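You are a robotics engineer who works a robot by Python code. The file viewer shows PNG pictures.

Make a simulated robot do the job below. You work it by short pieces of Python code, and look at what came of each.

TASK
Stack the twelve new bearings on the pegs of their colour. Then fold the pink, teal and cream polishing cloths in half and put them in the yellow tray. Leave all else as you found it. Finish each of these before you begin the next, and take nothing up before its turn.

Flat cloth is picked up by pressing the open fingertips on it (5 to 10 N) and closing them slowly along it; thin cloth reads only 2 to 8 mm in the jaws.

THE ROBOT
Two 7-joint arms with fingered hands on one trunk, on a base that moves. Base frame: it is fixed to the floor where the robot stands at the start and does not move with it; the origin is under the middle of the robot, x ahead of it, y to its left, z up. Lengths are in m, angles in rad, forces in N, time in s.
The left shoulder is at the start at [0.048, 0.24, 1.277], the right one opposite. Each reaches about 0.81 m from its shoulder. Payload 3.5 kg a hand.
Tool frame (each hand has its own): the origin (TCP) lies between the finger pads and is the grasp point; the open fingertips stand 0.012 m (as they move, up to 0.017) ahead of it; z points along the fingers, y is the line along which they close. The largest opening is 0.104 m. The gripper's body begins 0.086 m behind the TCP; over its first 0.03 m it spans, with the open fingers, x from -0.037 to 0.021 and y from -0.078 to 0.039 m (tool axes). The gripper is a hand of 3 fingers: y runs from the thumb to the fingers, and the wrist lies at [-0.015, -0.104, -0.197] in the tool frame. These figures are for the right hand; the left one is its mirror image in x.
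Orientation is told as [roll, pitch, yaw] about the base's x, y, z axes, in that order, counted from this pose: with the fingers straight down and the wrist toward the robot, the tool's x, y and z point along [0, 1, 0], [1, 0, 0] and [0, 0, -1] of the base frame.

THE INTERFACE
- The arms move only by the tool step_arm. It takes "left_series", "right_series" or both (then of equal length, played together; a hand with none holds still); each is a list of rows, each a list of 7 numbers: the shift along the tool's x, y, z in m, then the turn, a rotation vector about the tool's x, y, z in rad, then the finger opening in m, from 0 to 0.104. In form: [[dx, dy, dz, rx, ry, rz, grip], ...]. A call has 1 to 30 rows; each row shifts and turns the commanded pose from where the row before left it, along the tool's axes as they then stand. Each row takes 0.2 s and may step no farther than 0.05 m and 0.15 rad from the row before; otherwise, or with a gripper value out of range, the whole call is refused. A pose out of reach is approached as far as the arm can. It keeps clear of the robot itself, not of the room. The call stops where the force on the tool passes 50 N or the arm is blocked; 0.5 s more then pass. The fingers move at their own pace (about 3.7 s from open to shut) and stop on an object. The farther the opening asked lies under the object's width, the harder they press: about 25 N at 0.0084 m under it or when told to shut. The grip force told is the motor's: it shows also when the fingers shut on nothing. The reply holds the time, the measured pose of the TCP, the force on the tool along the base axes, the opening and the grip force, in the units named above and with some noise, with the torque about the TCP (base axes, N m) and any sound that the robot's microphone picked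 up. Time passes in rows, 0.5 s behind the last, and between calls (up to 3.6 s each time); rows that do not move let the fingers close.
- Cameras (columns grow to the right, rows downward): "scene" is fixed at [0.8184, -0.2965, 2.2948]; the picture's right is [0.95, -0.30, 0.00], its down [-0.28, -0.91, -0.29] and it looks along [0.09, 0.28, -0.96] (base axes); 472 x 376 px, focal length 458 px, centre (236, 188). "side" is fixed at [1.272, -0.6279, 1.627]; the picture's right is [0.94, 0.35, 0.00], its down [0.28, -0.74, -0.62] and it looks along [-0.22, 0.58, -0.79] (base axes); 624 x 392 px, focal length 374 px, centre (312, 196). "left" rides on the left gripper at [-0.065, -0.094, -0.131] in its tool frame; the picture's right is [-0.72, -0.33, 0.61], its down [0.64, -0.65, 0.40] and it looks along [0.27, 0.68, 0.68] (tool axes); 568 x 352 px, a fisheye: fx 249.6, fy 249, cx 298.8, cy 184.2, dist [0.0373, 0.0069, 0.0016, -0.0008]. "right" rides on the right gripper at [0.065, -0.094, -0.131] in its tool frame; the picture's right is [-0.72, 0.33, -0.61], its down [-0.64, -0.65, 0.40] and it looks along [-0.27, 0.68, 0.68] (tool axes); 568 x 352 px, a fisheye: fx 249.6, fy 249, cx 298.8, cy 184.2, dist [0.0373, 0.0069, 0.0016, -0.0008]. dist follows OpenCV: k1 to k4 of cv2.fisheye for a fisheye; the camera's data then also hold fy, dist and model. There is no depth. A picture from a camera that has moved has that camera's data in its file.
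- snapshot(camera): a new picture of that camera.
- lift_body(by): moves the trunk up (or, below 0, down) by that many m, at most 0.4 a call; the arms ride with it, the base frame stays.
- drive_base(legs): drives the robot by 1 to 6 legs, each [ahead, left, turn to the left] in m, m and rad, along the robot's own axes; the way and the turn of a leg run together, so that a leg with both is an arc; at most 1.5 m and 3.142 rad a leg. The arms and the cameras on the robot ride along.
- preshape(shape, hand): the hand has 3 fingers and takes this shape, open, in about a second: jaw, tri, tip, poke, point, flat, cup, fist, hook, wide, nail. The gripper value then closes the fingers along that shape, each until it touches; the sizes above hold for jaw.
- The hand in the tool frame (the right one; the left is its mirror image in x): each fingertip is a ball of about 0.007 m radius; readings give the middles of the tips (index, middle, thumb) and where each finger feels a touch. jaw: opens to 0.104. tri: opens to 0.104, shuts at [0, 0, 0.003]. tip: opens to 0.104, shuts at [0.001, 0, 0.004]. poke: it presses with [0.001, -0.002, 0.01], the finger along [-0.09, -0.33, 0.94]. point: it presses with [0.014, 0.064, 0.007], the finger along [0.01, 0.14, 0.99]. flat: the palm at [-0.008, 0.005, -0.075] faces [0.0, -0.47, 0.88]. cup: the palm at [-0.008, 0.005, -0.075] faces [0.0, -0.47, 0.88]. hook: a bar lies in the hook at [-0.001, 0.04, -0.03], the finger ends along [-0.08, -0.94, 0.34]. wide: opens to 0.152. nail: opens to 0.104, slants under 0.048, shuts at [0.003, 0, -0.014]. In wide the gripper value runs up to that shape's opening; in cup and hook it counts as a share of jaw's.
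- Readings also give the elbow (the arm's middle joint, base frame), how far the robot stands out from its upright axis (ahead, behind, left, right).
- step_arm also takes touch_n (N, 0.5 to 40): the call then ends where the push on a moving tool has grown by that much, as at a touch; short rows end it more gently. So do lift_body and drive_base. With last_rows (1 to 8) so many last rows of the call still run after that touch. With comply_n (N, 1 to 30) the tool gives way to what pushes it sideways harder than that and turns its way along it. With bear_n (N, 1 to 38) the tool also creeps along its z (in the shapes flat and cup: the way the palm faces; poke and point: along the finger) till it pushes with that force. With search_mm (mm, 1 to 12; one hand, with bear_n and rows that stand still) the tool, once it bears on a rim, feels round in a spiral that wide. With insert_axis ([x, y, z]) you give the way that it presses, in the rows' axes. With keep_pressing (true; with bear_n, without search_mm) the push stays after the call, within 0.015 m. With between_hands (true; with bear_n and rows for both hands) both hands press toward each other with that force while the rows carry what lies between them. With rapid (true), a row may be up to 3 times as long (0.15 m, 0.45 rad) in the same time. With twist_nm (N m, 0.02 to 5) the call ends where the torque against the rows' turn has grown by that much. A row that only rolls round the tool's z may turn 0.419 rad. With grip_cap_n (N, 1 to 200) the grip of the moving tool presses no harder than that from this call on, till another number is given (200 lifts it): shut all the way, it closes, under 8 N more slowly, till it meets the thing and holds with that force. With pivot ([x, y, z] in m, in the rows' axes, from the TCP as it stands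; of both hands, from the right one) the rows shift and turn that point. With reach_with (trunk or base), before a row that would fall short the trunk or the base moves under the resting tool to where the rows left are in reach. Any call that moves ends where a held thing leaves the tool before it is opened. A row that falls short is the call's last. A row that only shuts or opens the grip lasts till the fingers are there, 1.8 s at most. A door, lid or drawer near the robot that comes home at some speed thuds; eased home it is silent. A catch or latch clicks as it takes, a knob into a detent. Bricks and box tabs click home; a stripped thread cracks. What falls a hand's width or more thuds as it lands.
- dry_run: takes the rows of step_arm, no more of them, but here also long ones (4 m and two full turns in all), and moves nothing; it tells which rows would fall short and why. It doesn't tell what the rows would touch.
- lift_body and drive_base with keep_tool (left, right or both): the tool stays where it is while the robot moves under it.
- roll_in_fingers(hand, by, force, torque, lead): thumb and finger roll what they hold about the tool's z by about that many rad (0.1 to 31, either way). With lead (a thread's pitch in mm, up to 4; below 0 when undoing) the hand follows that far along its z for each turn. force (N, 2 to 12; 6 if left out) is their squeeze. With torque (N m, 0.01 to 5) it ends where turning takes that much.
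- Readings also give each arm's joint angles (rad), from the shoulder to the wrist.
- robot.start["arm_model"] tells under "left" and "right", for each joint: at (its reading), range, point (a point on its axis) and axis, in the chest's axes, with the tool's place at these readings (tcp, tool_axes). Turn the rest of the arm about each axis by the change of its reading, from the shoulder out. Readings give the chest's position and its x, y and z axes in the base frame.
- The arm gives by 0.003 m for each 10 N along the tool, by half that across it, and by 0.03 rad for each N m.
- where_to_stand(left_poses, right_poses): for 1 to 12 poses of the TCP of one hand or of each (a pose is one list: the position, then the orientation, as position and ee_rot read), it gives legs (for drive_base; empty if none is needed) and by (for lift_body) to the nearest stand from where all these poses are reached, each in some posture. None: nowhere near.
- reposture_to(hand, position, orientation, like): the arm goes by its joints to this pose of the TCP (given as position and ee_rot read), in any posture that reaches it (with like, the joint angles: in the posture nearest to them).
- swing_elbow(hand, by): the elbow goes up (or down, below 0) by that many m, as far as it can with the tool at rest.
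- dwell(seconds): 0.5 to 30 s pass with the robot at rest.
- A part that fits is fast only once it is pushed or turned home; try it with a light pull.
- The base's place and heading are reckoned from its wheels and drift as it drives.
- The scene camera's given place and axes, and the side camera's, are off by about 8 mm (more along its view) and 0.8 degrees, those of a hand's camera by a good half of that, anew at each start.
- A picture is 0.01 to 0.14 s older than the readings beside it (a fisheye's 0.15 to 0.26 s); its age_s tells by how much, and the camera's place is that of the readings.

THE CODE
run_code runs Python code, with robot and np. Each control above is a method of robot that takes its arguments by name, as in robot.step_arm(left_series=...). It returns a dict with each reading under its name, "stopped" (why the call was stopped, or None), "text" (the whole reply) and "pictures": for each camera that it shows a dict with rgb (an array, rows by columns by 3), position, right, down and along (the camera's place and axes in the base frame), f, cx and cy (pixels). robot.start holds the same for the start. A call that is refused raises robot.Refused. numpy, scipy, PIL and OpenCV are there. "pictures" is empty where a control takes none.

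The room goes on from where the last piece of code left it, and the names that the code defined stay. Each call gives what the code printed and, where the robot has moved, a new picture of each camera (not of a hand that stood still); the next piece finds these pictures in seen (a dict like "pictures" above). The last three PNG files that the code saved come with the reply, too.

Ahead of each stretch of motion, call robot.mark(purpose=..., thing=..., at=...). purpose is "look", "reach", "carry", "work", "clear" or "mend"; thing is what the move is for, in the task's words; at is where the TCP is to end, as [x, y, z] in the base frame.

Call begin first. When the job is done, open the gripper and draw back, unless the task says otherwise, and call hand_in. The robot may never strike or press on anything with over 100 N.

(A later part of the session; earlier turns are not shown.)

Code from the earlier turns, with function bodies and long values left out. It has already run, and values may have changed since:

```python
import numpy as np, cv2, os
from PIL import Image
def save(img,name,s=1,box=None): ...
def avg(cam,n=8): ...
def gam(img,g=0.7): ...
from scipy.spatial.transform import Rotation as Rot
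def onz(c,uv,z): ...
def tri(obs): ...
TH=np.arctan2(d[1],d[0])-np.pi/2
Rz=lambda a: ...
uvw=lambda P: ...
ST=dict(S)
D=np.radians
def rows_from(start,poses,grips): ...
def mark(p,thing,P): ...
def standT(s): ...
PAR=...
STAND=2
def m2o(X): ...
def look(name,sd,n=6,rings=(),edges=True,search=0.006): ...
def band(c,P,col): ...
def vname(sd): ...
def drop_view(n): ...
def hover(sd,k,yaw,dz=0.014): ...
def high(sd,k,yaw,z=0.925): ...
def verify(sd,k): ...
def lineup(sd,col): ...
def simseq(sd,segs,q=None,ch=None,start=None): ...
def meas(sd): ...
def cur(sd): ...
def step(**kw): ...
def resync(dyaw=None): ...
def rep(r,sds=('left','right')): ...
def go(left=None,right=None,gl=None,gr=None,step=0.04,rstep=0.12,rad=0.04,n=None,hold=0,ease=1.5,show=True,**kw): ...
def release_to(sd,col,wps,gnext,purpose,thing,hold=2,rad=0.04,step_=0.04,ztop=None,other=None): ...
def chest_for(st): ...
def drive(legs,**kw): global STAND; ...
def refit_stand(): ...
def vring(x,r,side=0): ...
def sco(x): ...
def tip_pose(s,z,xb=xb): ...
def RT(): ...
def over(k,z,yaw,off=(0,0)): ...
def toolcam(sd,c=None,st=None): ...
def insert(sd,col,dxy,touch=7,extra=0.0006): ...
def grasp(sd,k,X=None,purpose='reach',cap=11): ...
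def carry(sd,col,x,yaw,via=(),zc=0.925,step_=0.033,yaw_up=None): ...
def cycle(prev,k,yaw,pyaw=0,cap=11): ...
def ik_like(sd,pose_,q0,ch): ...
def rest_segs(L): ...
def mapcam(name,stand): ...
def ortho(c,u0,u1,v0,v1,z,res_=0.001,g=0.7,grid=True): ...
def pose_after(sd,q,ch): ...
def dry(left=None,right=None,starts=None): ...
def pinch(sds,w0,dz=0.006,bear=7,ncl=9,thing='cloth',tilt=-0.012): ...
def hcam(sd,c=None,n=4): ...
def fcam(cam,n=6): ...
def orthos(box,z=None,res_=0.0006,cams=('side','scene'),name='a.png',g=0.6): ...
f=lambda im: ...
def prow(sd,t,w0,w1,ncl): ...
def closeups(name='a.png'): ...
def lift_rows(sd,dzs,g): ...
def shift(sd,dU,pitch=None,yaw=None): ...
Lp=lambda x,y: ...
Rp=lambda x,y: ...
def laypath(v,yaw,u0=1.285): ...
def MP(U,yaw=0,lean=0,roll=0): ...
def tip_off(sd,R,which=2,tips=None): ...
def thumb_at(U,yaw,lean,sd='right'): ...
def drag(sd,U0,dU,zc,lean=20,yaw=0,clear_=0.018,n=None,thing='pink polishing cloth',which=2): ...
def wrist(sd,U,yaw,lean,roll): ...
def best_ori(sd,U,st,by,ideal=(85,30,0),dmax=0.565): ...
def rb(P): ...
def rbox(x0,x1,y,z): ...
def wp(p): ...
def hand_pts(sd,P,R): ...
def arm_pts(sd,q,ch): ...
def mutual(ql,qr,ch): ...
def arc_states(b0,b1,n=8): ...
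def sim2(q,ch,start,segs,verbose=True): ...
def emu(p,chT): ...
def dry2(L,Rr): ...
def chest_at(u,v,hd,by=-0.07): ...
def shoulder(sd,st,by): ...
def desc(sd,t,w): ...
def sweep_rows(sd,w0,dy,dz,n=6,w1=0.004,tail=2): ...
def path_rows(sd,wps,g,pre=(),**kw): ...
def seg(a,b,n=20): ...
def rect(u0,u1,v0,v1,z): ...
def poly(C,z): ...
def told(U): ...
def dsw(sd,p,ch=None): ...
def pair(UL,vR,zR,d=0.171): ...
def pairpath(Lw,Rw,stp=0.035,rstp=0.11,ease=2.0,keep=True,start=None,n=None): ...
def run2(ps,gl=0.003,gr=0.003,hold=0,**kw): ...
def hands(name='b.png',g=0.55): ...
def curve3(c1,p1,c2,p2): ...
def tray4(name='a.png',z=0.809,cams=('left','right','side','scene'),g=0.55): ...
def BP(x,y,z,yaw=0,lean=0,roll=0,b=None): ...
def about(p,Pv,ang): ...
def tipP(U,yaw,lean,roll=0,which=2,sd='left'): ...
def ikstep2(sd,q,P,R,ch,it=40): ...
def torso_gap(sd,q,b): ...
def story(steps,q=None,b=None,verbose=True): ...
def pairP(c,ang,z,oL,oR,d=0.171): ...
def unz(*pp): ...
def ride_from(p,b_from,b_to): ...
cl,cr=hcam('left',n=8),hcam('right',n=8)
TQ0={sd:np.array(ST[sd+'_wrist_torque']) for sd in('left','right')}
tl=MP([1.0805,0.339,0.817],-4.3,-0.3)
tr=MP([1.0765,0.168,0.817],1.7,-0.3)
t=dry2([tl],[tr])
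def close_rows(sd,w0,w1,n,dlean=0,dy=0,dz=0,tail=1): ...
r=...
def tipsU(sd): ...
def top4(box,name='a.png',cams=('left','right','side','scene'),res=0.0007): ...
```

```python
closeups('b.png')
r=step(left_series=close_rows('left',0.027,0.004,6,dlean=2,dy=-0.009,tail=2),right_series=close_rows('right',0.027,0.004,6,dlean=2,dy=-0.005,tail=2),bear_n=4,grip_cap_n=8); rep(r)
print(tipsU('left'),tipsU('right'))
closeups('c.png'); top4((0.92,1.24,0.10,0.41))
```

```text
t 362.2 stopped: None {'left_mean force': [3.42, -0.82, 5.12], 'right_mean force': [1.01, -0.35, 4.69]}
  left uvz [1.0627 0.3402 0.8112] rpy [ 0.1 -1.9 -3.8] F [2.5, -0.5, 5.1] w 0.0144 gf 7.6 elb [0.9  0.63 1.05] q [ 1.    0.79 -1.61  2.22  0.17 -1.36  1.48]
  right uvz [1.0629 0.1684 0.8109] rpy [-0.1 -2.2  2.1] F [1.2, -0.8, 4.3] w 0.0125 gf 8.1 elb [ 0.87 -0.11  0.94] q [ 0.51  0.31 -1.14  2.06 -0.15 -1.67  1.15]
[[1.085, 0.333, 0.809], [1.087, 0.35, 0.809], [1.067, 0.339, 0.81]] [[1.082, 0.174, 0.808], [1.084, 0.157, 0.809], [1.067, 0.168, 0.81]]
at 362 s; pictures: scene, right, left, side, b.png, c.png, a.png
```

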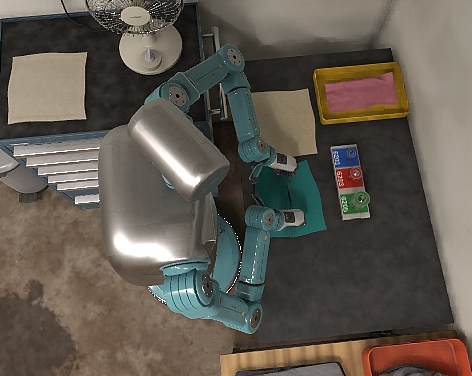

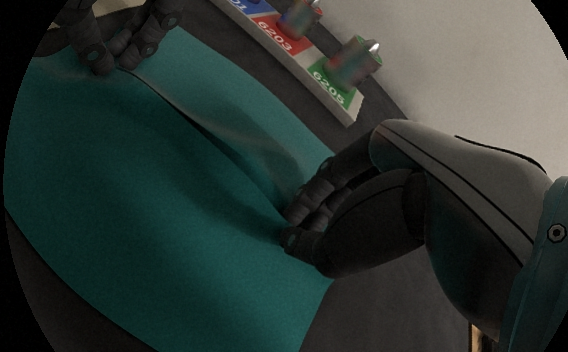

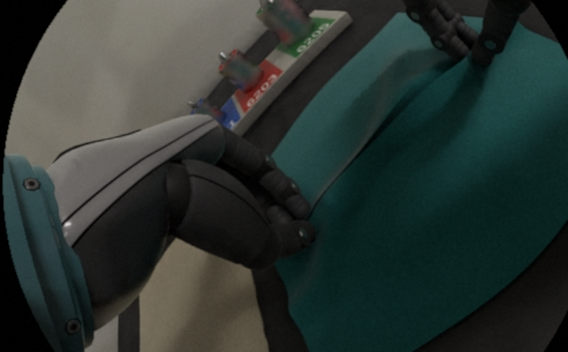

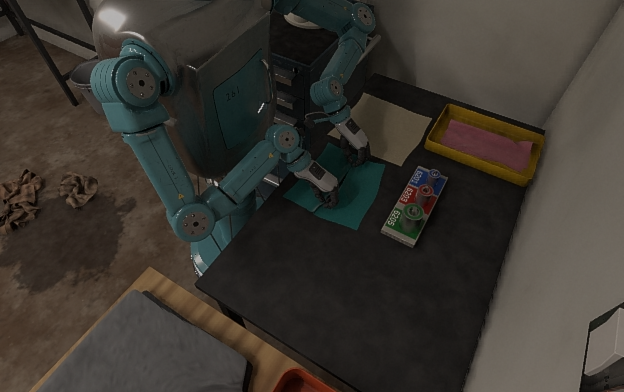

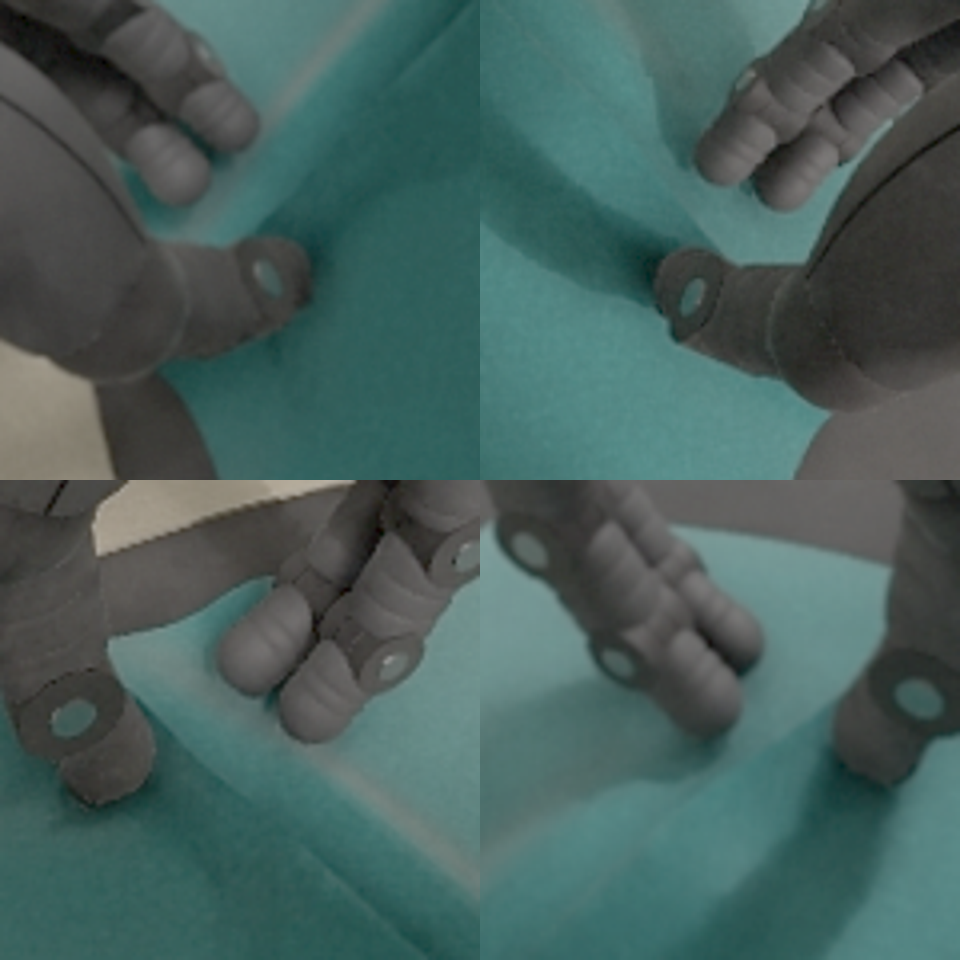

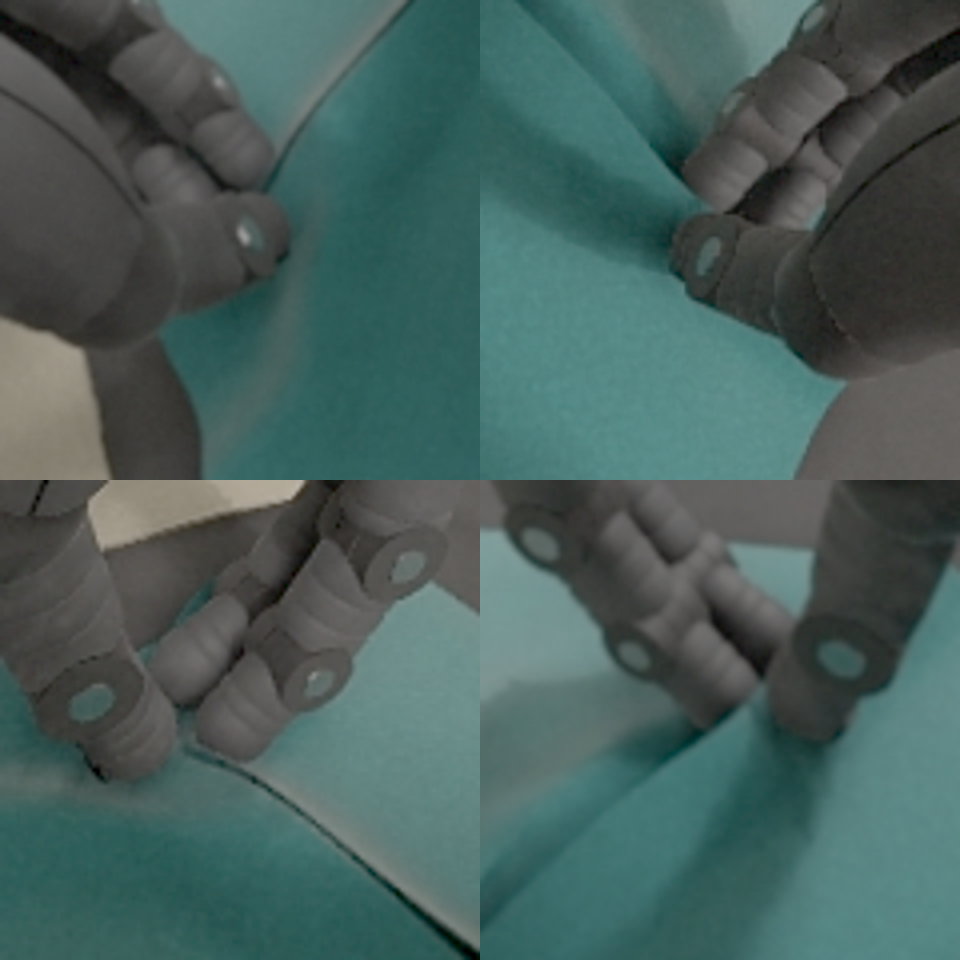

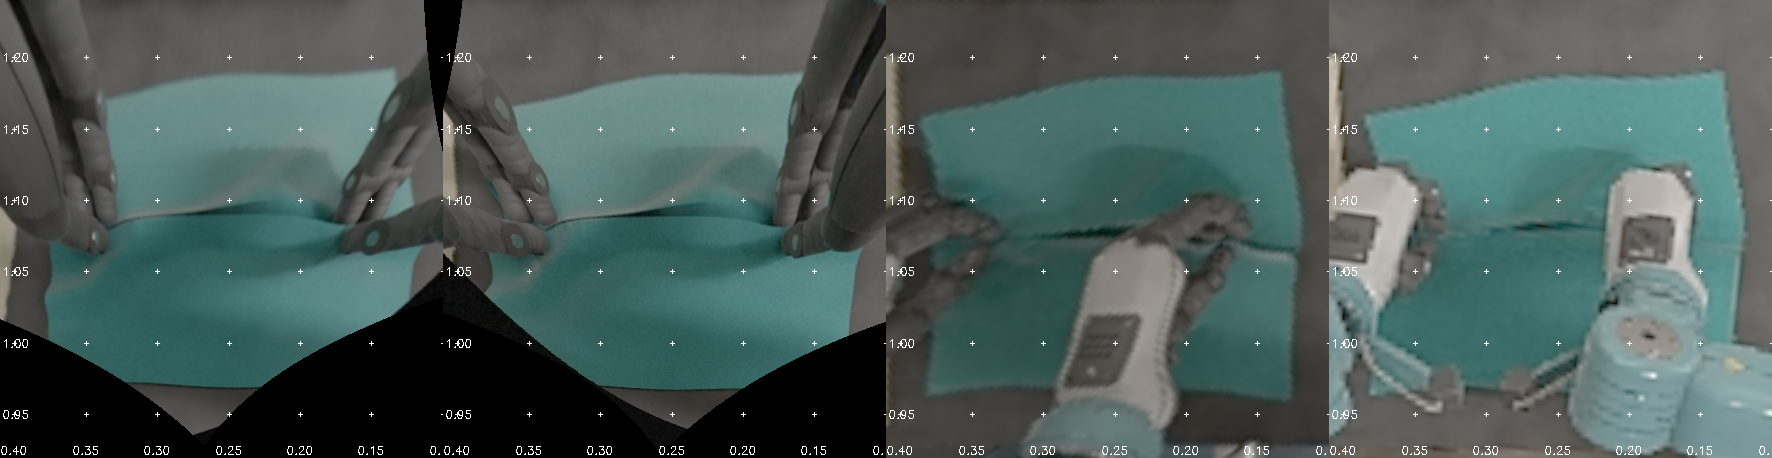

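```python
z=[[0,0,0,0,0,0,0.004]]*5
r=step(left_series=z,right_series=z,bear_n=3,grip_cap_n=12); rep(r)
print(tipsU('left'),tipsU('right'))
closeups('c.png')
```

```text
t 363.6 stopped: None {'left_mean force': [2.53, -0.53, 3.31], 'right_mean force': [-0.07, -0.22, 3.91]}
  left uvz [1.0621 0.3405 0.8114] rpy [ 0.2 -1.7 -3.8] F [2.7, -0.1, 3.2] w 0.0103 gf 11.7 elb [0.9  0.63 1.05] q [ 1.    0.79 -1.61  2.22  0.18 -1.37  1.48]
  right uvz [1.0612 0.1682 0.8118] rpy [-0.1 -1.9  2.2] F [-0.7, 0.1, 2.2] w 0.0084 gf 12.4 elb [ 0.87 -0.11  0.94] q [ 0.51  0.31 -1.14  2.07 -0.15 -1.68  1.15]
[[1.08, 0.333, 0.81], [1.081, 0.35, 0.809], [1.072, 0.339, 0.812]] [[1.08, 0.174, 0.809], [1.08, 0.157, 0.81], [1.067, 0.169, 0.811]]
at 364 s; pictures: scene, right, left, side, c.png
```

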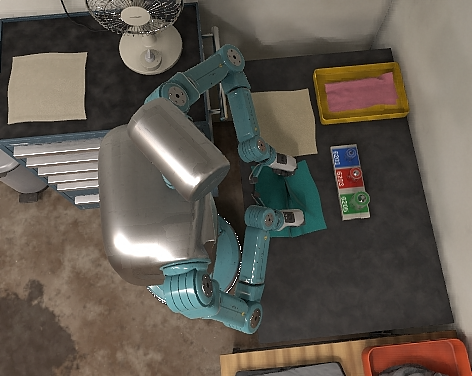

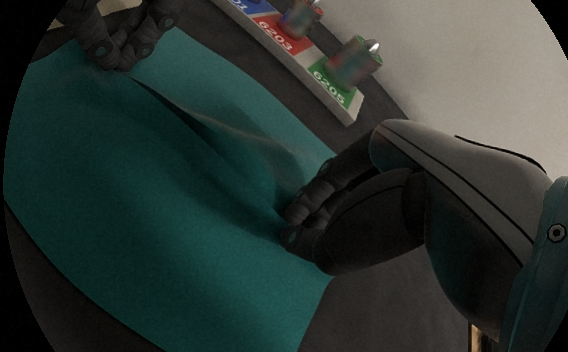

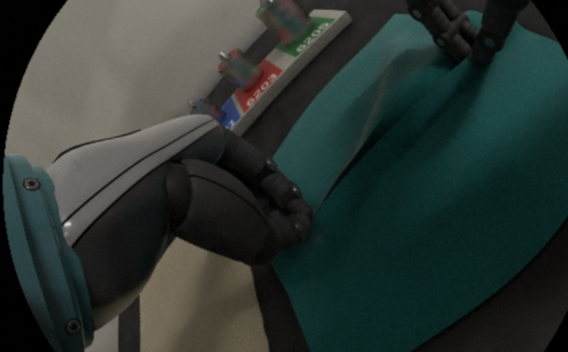

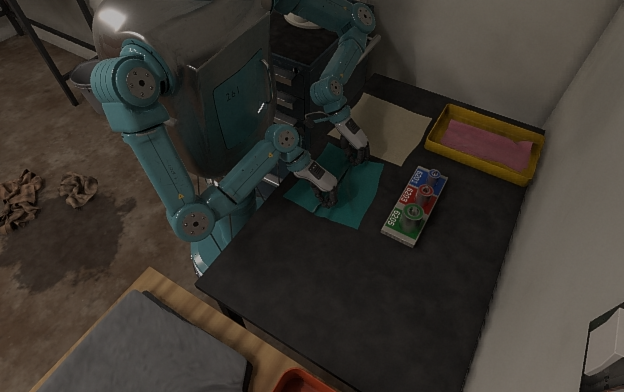

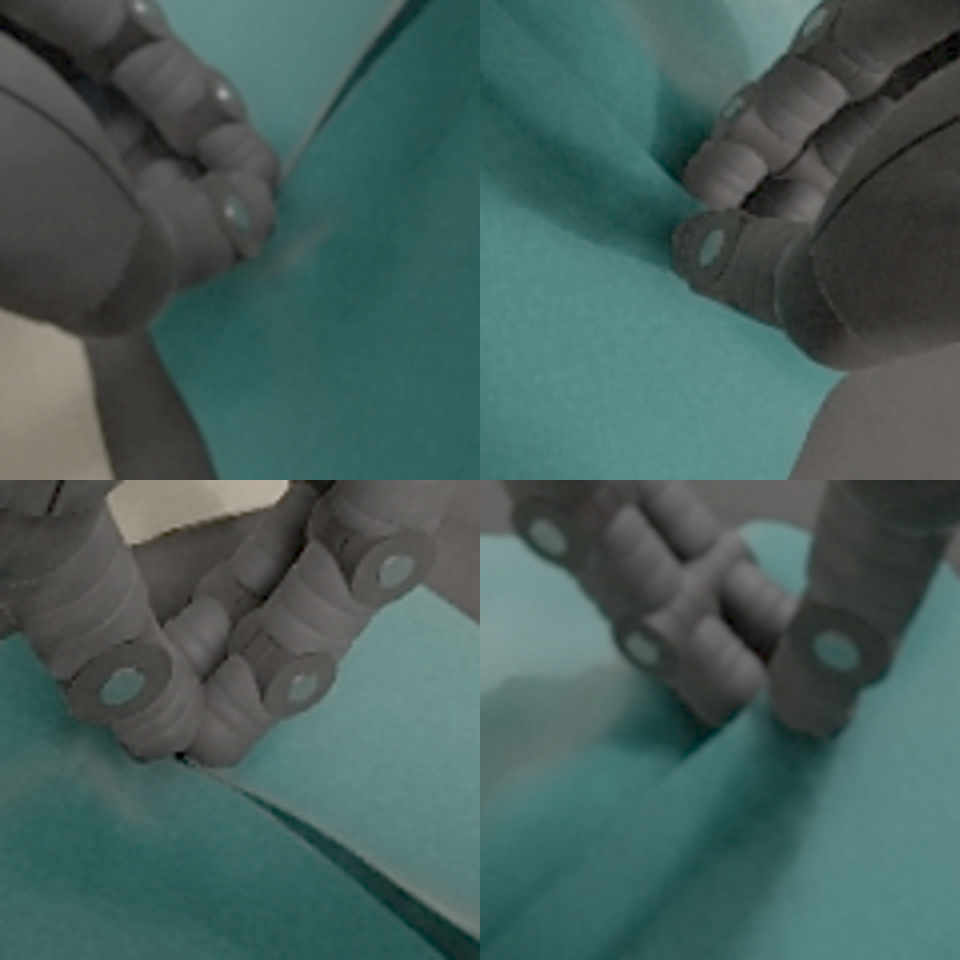

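```python
dz=[0.002,0.005,0.009,0.014,0.019,0.021,0.021]
mark('work','teal polishing cloth',(cur('left')[0]+cur('right')[0])/2+[0,0,0.021])
r=step(left_series=lift_rows('left',dz,0.004),right_series=lift_rows('right',dz,0.004),grip_cap_n=9); rep(r)
print(tipsU('left'),tipsU('right'))
closeups('c.png'); hands(g=0.45); top4((0.92,1.24,0.10,0.41))
```

```text
t 365.3 stopped: stopped in row 5 (left hand): the held thing left the tool; the commanded pose is now the measured one {}
  left uvz [1.0625 0.3405 0.8285] rpy [ 0.2 -1.6 -4. ] F [0.5, 0.2, -0.6] w 0.0072 gf 0.2 elb [0.9  0.63 1.06] q [ 1.02  0.8  -1.58  2.27  0.22 -1.4   1.47]
  right uvz [1.062  0.1679 0.8293] rpy [-0.1 -2.   2.1] F [0.0, -0.3, -0.1] w 0.0038 gf 0.9 elb [ 0.88 -0.11  0.94] q [ 0.52  0.3  -1.12  2.11 -0.13 -1.73  1.12]
[[1.08, 0.333, 0.825], [1.083, 0.35, 0.827], [1.067, 0.34, 0.828]] [[1.08, 0.173, 0.827], [1.079, 0.157, 0.827], [1.065, 0.167, 0.826]]
at 366 s; pictures: scene, right, left, side, c.png, b.png, a.png
```

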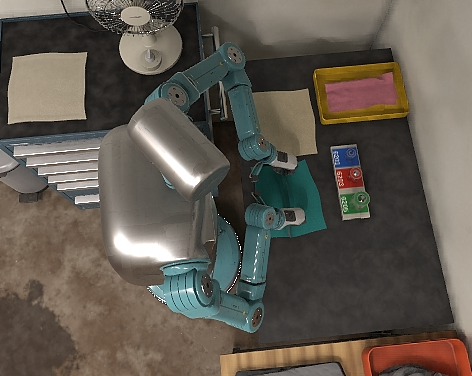

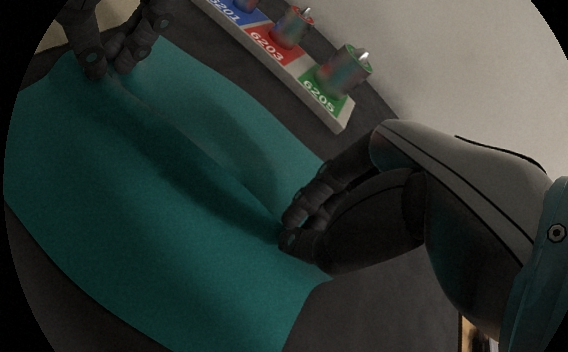

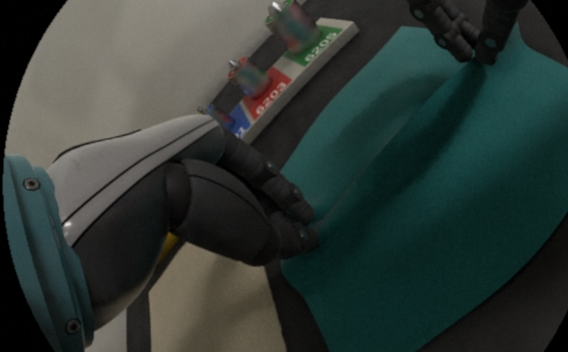

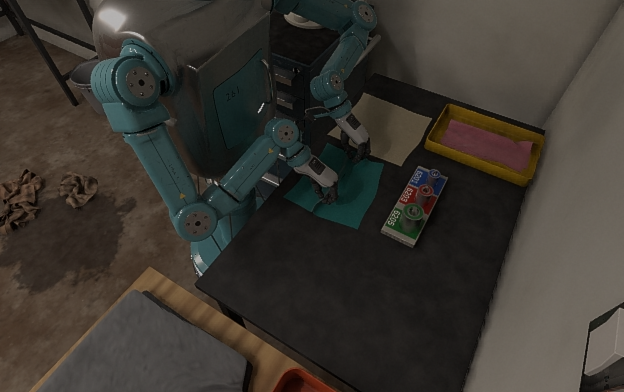

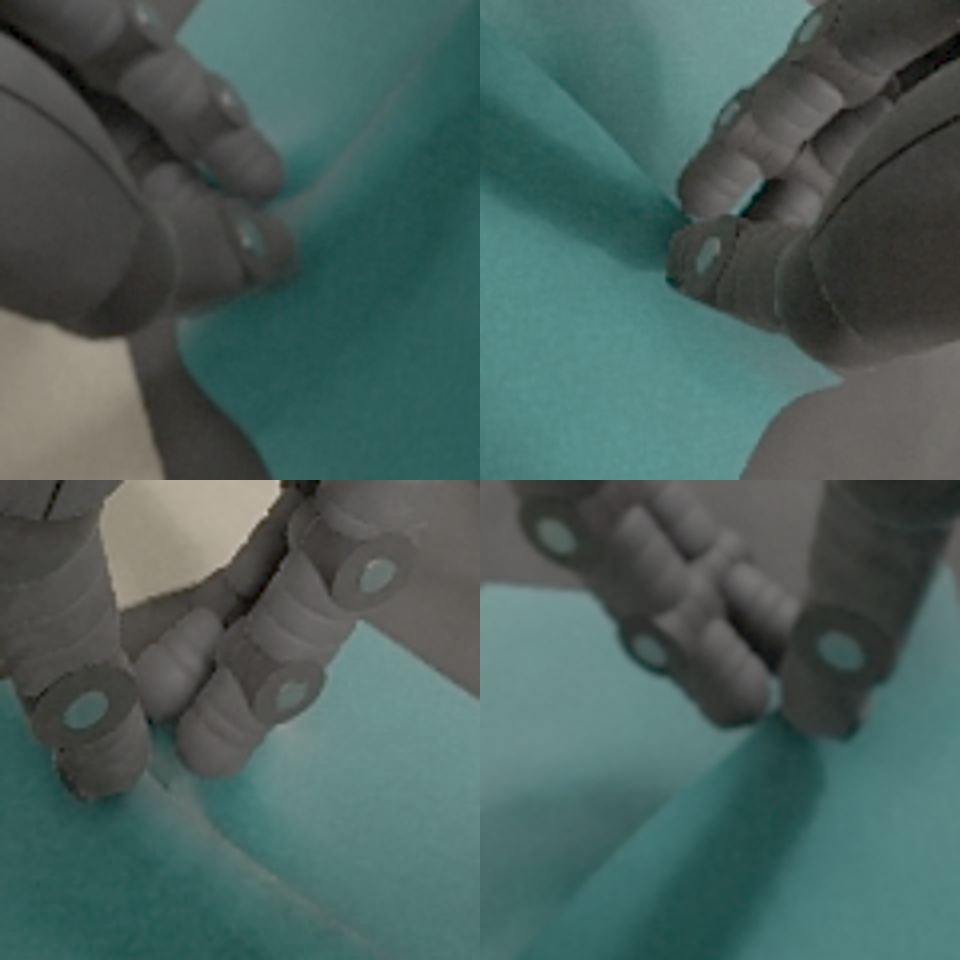

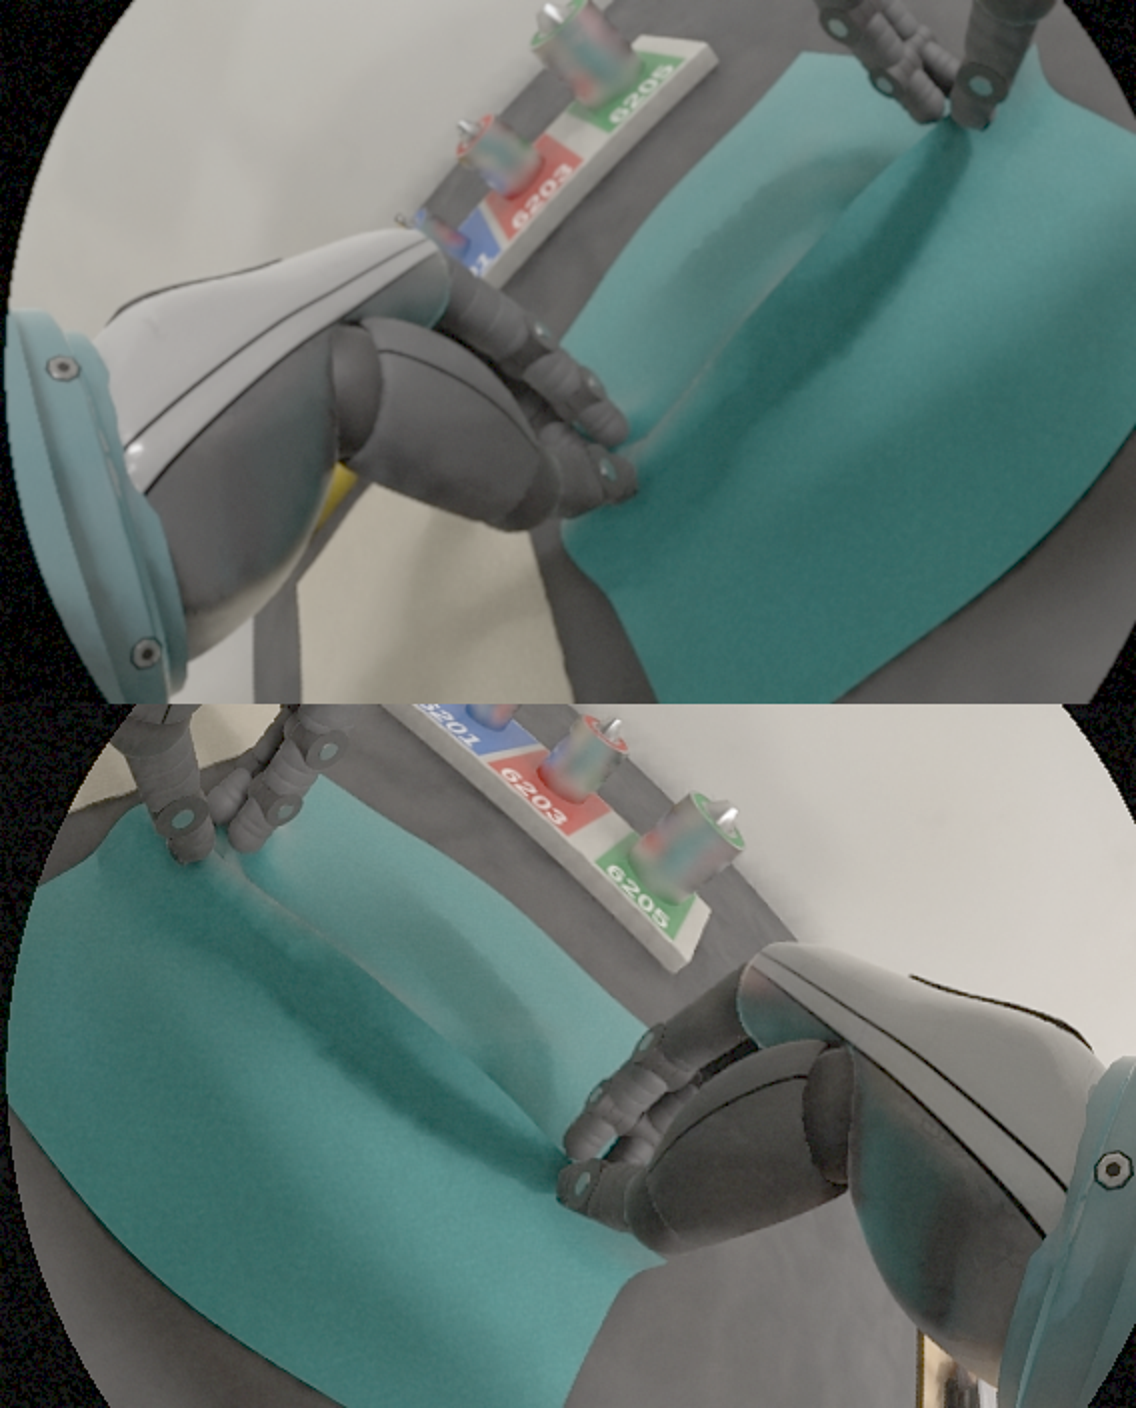

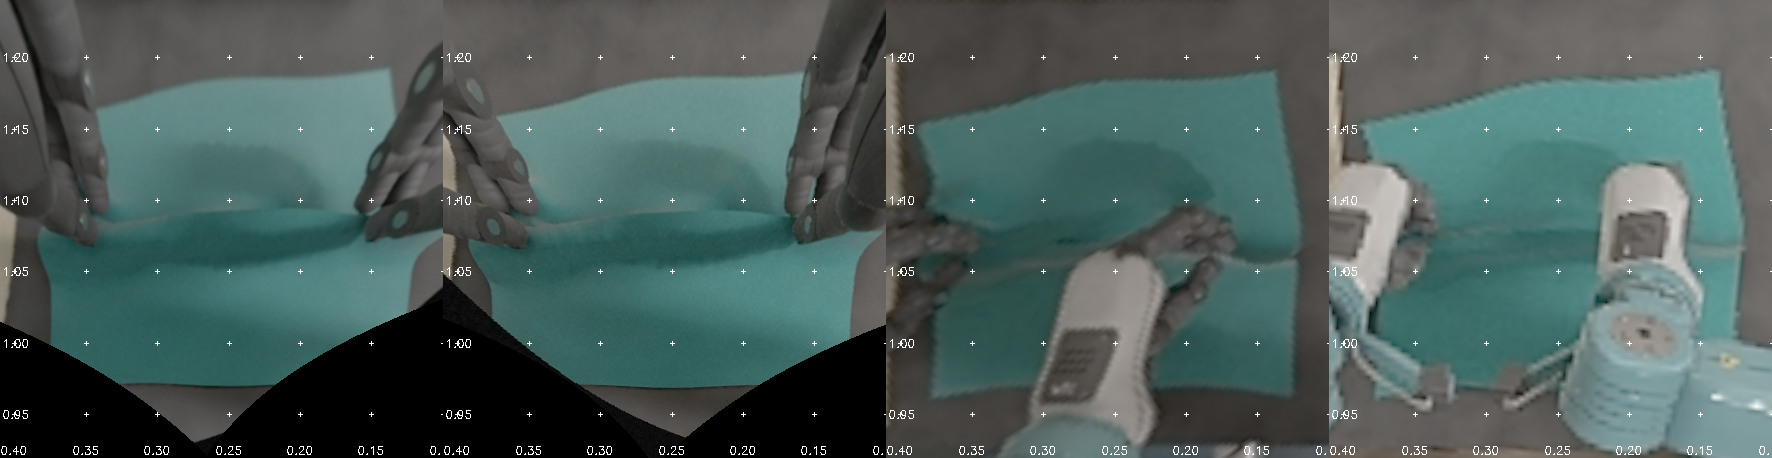

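```python
import inspect
closeups()
print(tipsU('left'),tipsU('right'))
```

```text
(sd, w0, w1, n, dlean=0, dy=0, dz=0, tail=1)
[[1.08, 0.333, 0.825], [1.083, 0.35, 0.827], [1.067, 0.34, 0.828]] [[1.08, 0.173, 0.827], [1.079, 0.157, 0.827], [1.065, 0.167, 0.826]]
at 366 s; pictures: a.png
```

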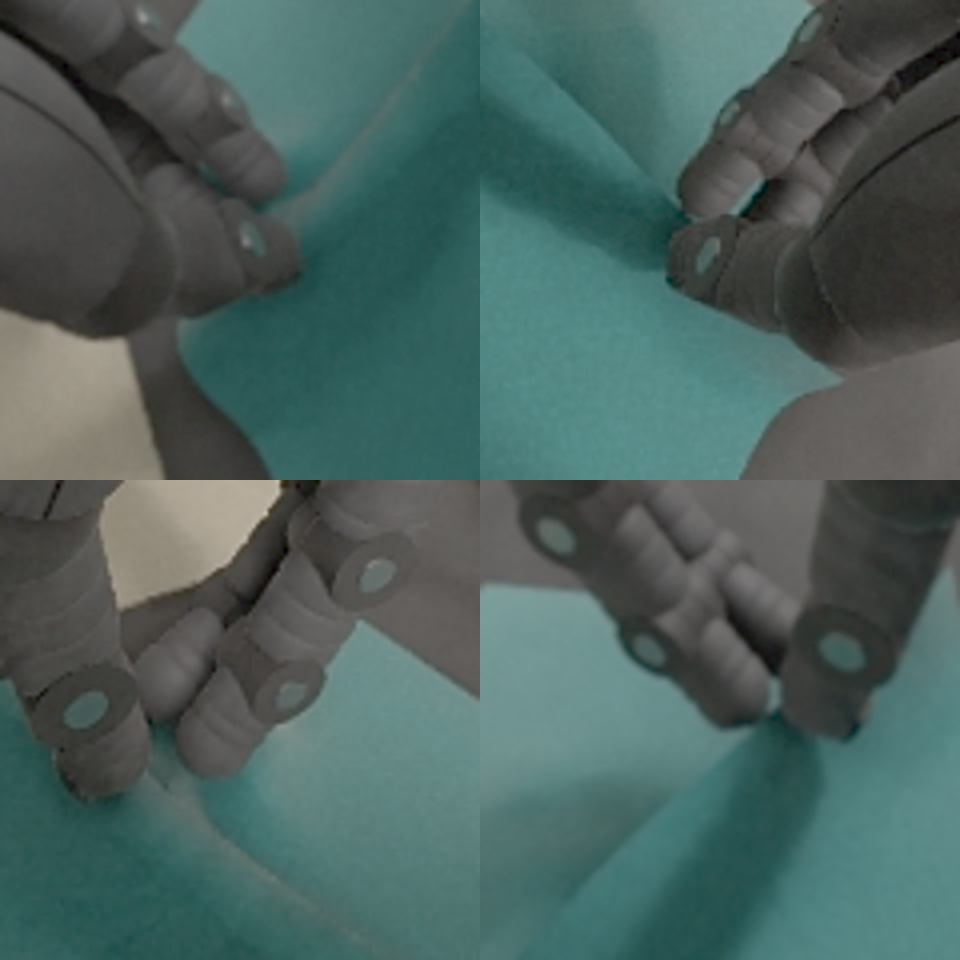

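```python
hands('b.png')
Image.fromarray(np.concatenate([ortho(fcam(k) if k in('side','scene') else hcam(k,n=8),0.94,1.22,0.09,0.41,0.818,0.0007,0.5) for k in ('left','right','side')],1)).save('a.png')
save(np.concatenate([gam(avg('side',6)['rgb'],0.7)],0),'c.png',s=2)
```

```text
at 366 s; pictures: b.png, a.png, c.png
```

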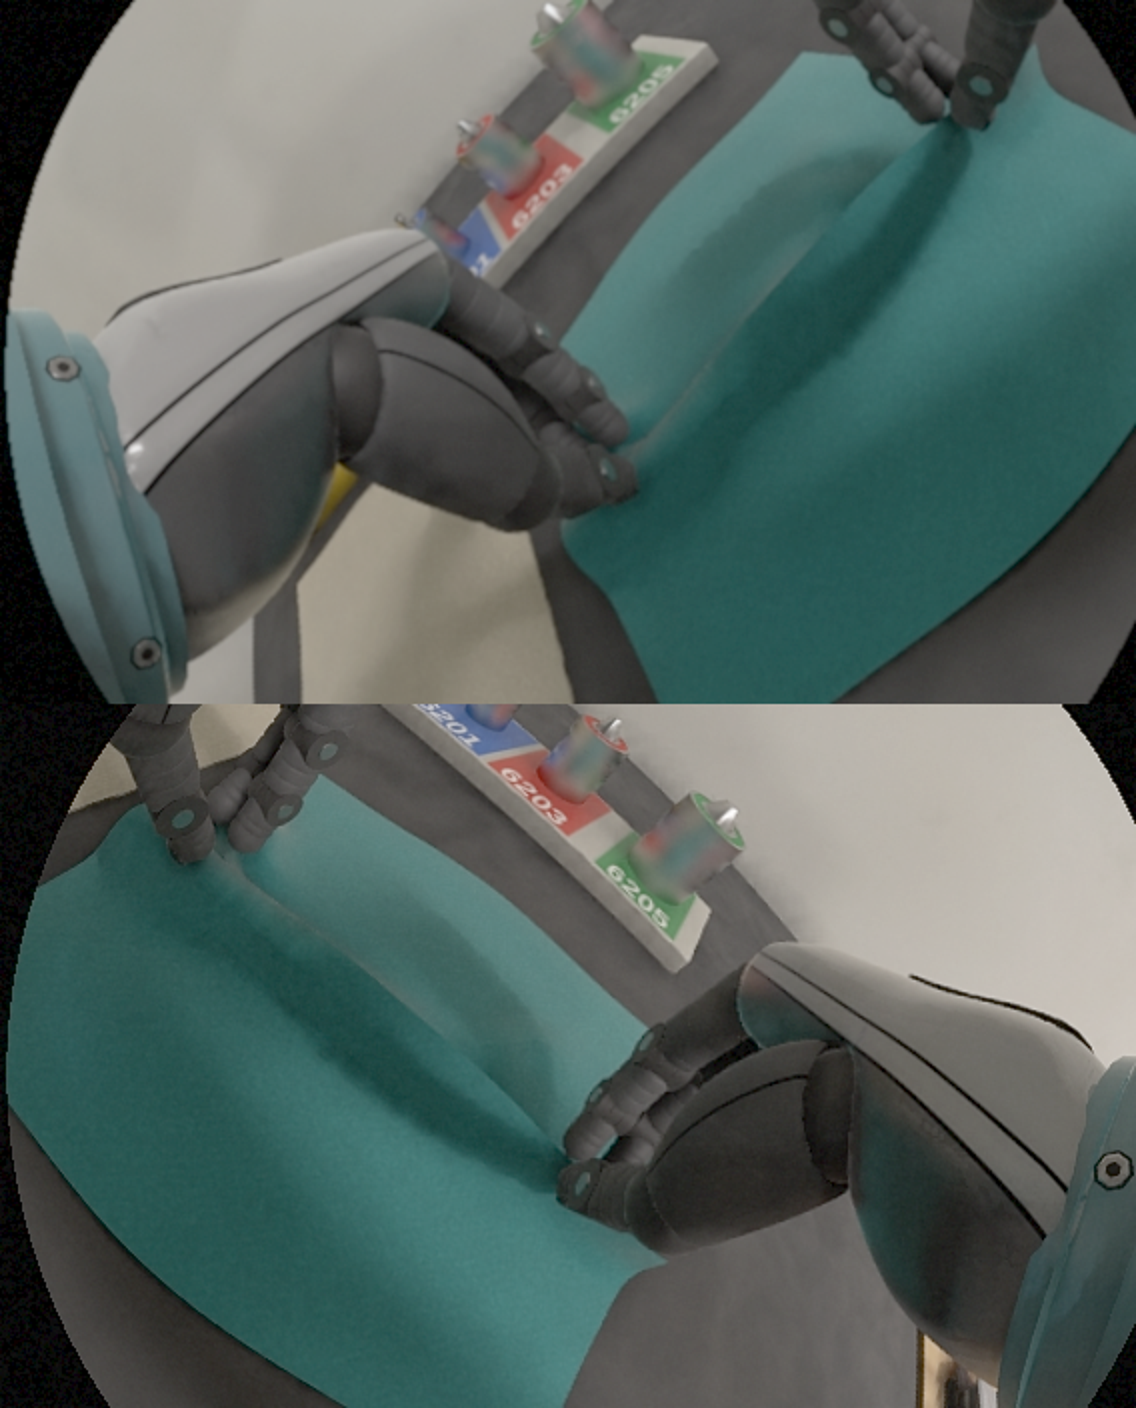

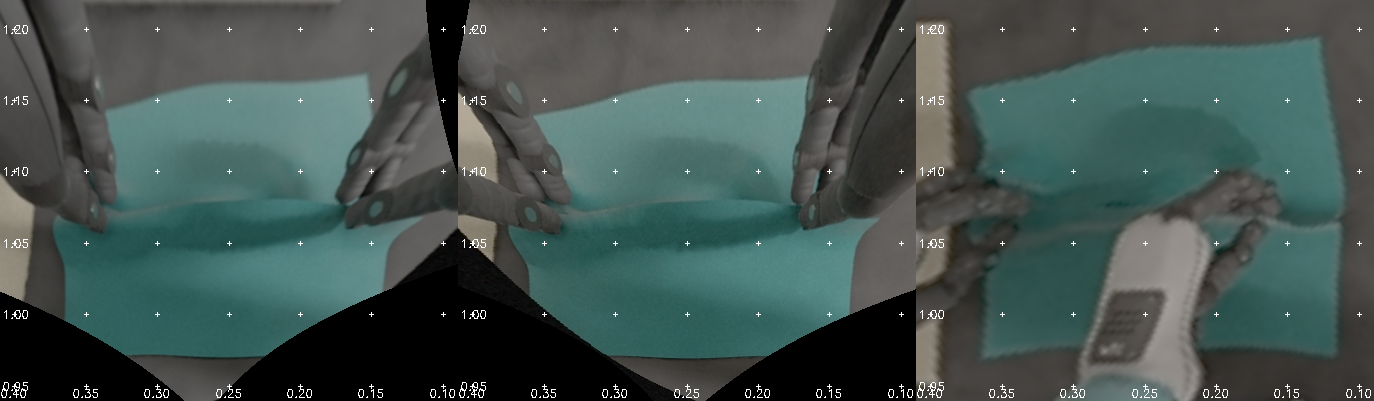

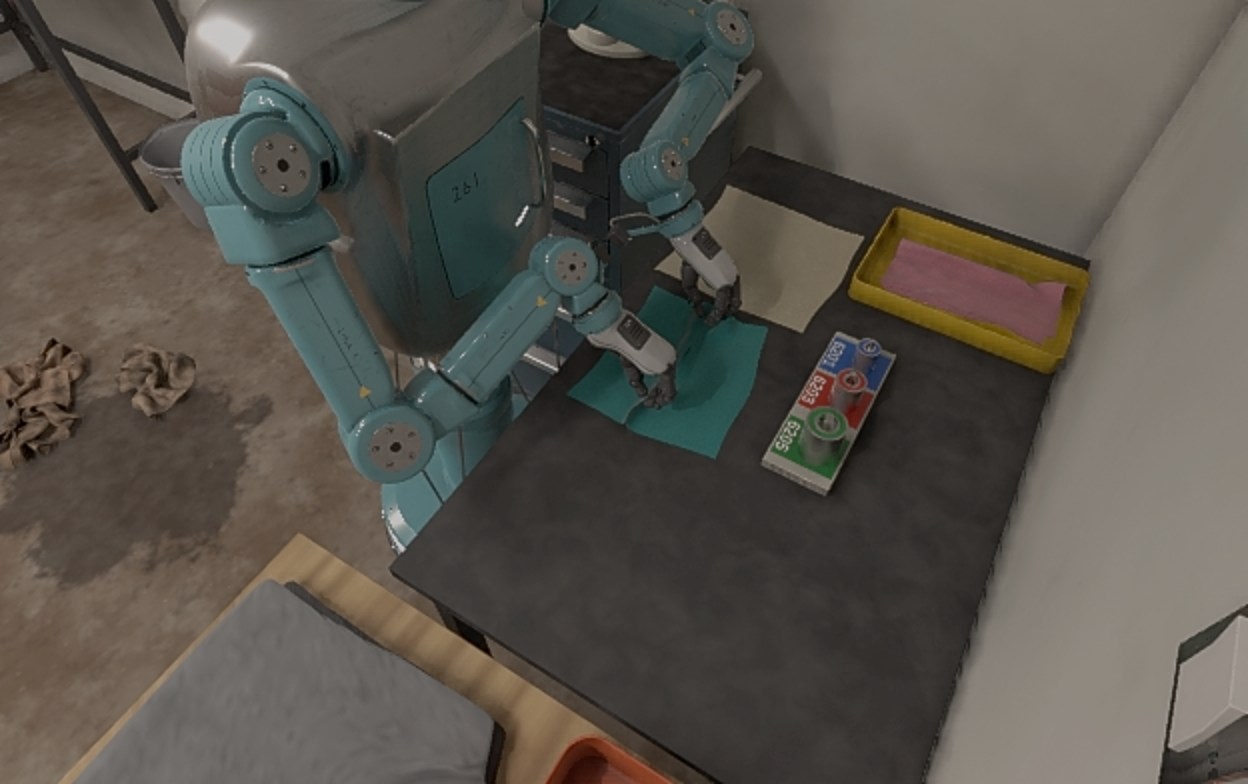

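```python
cl=hcam('left',n=8); cr=hcam('right',n=8); cs=fcam('side',8)
print(uvw(cl['position']),uvw(cr['position']),uvw(cs['position']))
print(ST['text'])
f=lambda im,w,h:np.array(Image.fromarray(im).resize((w,h),Image.BICUBIC))
a=gam(cl['rgb'],0.45); b=gam(cr['rgb'],0.45); s=gam(cs['rgb'],0.5)
row1=np.concatenate([f(a[200:320,240:360],480,480),f(b[200:320,240:360],480,480),f(s[130:250,270:390],480,480)],1)
row2=np.concatenate([f(b[0:120,30:150],480,480),f(a[0:120,440:560],480,480),f(gam(fcam('scene',8)['rgb'],0.5)[40:160,180:300],480,480)],1)
Image.fromarray(np.concatenate([row1,row2],0)).save('a.png')
```

```text
[0.971  0.2839 0.949 ] [0.9745 0.227  0.9536] [ 1.3647 -0.3781  1.6328]
clock: 365.3
left_position: [1.1071, 0.1382, 0.8285]
left_ee_rot: [0.004, -0.028, -0.255]
left_force: [0.5, 0.2, -0.6]
left_wrist_torque: [-0.03, 0.02, -0.06]
left_grip_width: 0.0072
left_gripper_force: 0.2
left_shape: wide
left_fingertips: [[-0.0062, 0.008, 0.0033], [0.0111, 0.0102, 0.0019], [-0.0004, -0.0046, 0.0008]]
left_joint angles: [1.025, 0.796, -1.585, 2.267, 0.218, -1.401, 1.466]
left_elbow: [1.0, 0.457, 1.06]
right_position: [1.0747, -0.0313, 0.8293]
right_ee_rot: [-0.002, -0.035, -0.15]
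right_force: [0.0, -0.3, -0.1]
right_wrist_torque: [0.04, 0.0, 0.0]
right_grip_width: 0.0038
right_gripper_force: 0.9
right_shape: jaw
right_fingertips: [[0.0052, 0.009, 0.0029], [-0.0103, 0.0077, 0.0029], [-0.0003, -0.0062, 0.0027]]
right_joint angles: [0.524, 0.297, -1.117, 2.112, -0.134, -1.731, 1.122]
right_elbow: [0.845, -0.268, 0.937]
left joints allow a turn about the tool's z of: [1.222, -0.698]
right joints allow a turn about the tool's z of: [0.698, -4.538]
trunk travel left (down, up): [-0.301, 0.453]
robot x, y, heading: [0.6981, 0.057, -0.139]
stands out: [0.45, 0.24, 0.5, 0.37]
chest position: [0.7418, 0.0529, 1.2073]
chest axes: [[0.9826, -0.1361, -0.1263], [0.1372, 0.9905, 0.0], [0.1251, -0.0173, 0.992]]
stopped in row 5 (left hand): the held thing left the tool; the commanded pose is now the measured one
at 366 s; pictures: a.png
```

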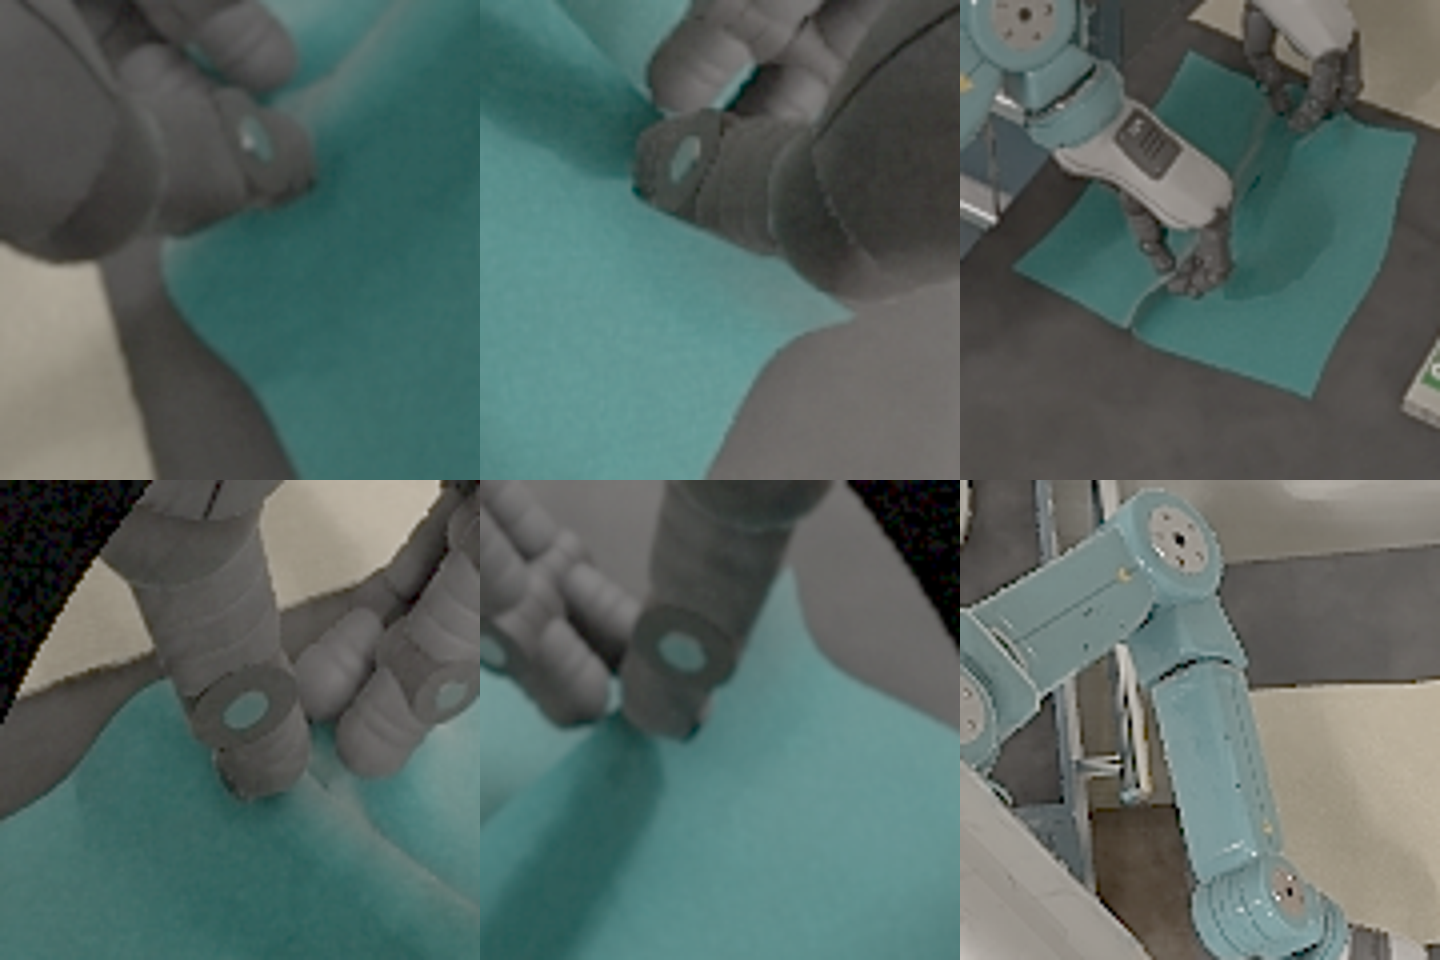

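```python
P,e=tri([(cr,(333.75,279)),(cl,(517.5,22)),(cs,(312.5,211.75))]); print('right apex',uvw(P).round(4),np.round(e,4))
P,e=tri([(cr,(333.75,279)),(cl,(517.5,22))]); print('right apex',uvw(P).round(4),np.round(e,4))
P,e=tri([(cl,(240+165/4,200+245/4)),(cr,(30+165/4,(680-480)/4))]); print('left apex',uvw(P).round(4),np.round(e,4))
# crest silhouette in hand cams -> plane; intersect with side-cam crest ray
for uv in [(270+(1245-960)/4,130+165/4),(270+(1265-960)/4,130+130/4),(270+(1150-960)/4,130+283/4)]:
    print([uvw(onz(cs,uv,z)).round(3).tolist() for z in(0.82,0.83,0.84)])
for uv in [(750/2,310/2),(700/2,378/2),(655/2,435/2),(830/2,220/2),(900/2,155/2)]:
    print('L',[uvw(onz(cl,uv,z)).round(3).tolist() for z in(0.82,0.83,0.84)])
top4((0.94,1.22,0.09,0.41),cams=('left','right','side'))
```

```text
right apex [1.0667 0.1158 0.819 ] [0.0004 0.0004 0.0008]
right apex [1.0665 0.1167 0.8197] [0.0001 0.0001]
left apex [1.0524 0.3566 0.8364] [0.0021 0.0021]
[[1.063, 0.281, 0.82], [1.067, 0.272, 0.83], [1.071, 0.264, 0.84]]
[[1.059, 0.318, 0.82], [1.063, 0.31, 0.83], [1.067, 0.301, 0.84]]
[[1.059, 0.153, 0.82], [1.063, 0.147, 0.83], [1.067, 0.14, 0.84]]
L [[1.078, 0.271, 0.82], [1.07, 0.272, 0.83], [1.062, 0.273, 0.84]]
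L [[1.073, 0.299, 0.82], [1.065, 0.297, 0.83], [1.057, 0.296, 0.84]]
L [[1.068, 0.322, 0.82], [1.061, 0.319, 0.83], [1.053, 0.316, 0.84]]
L [[1.081, 0.229, 0.82], [1.073, 0.233, 0.83], [1.064, 0.238, 0.84]]
L [[1.078, 0.194, 0.82], [1.07, 0.201, 0.83], [1.062, 0.208, 0.84]]
at 366 s; pictures: a.png
```

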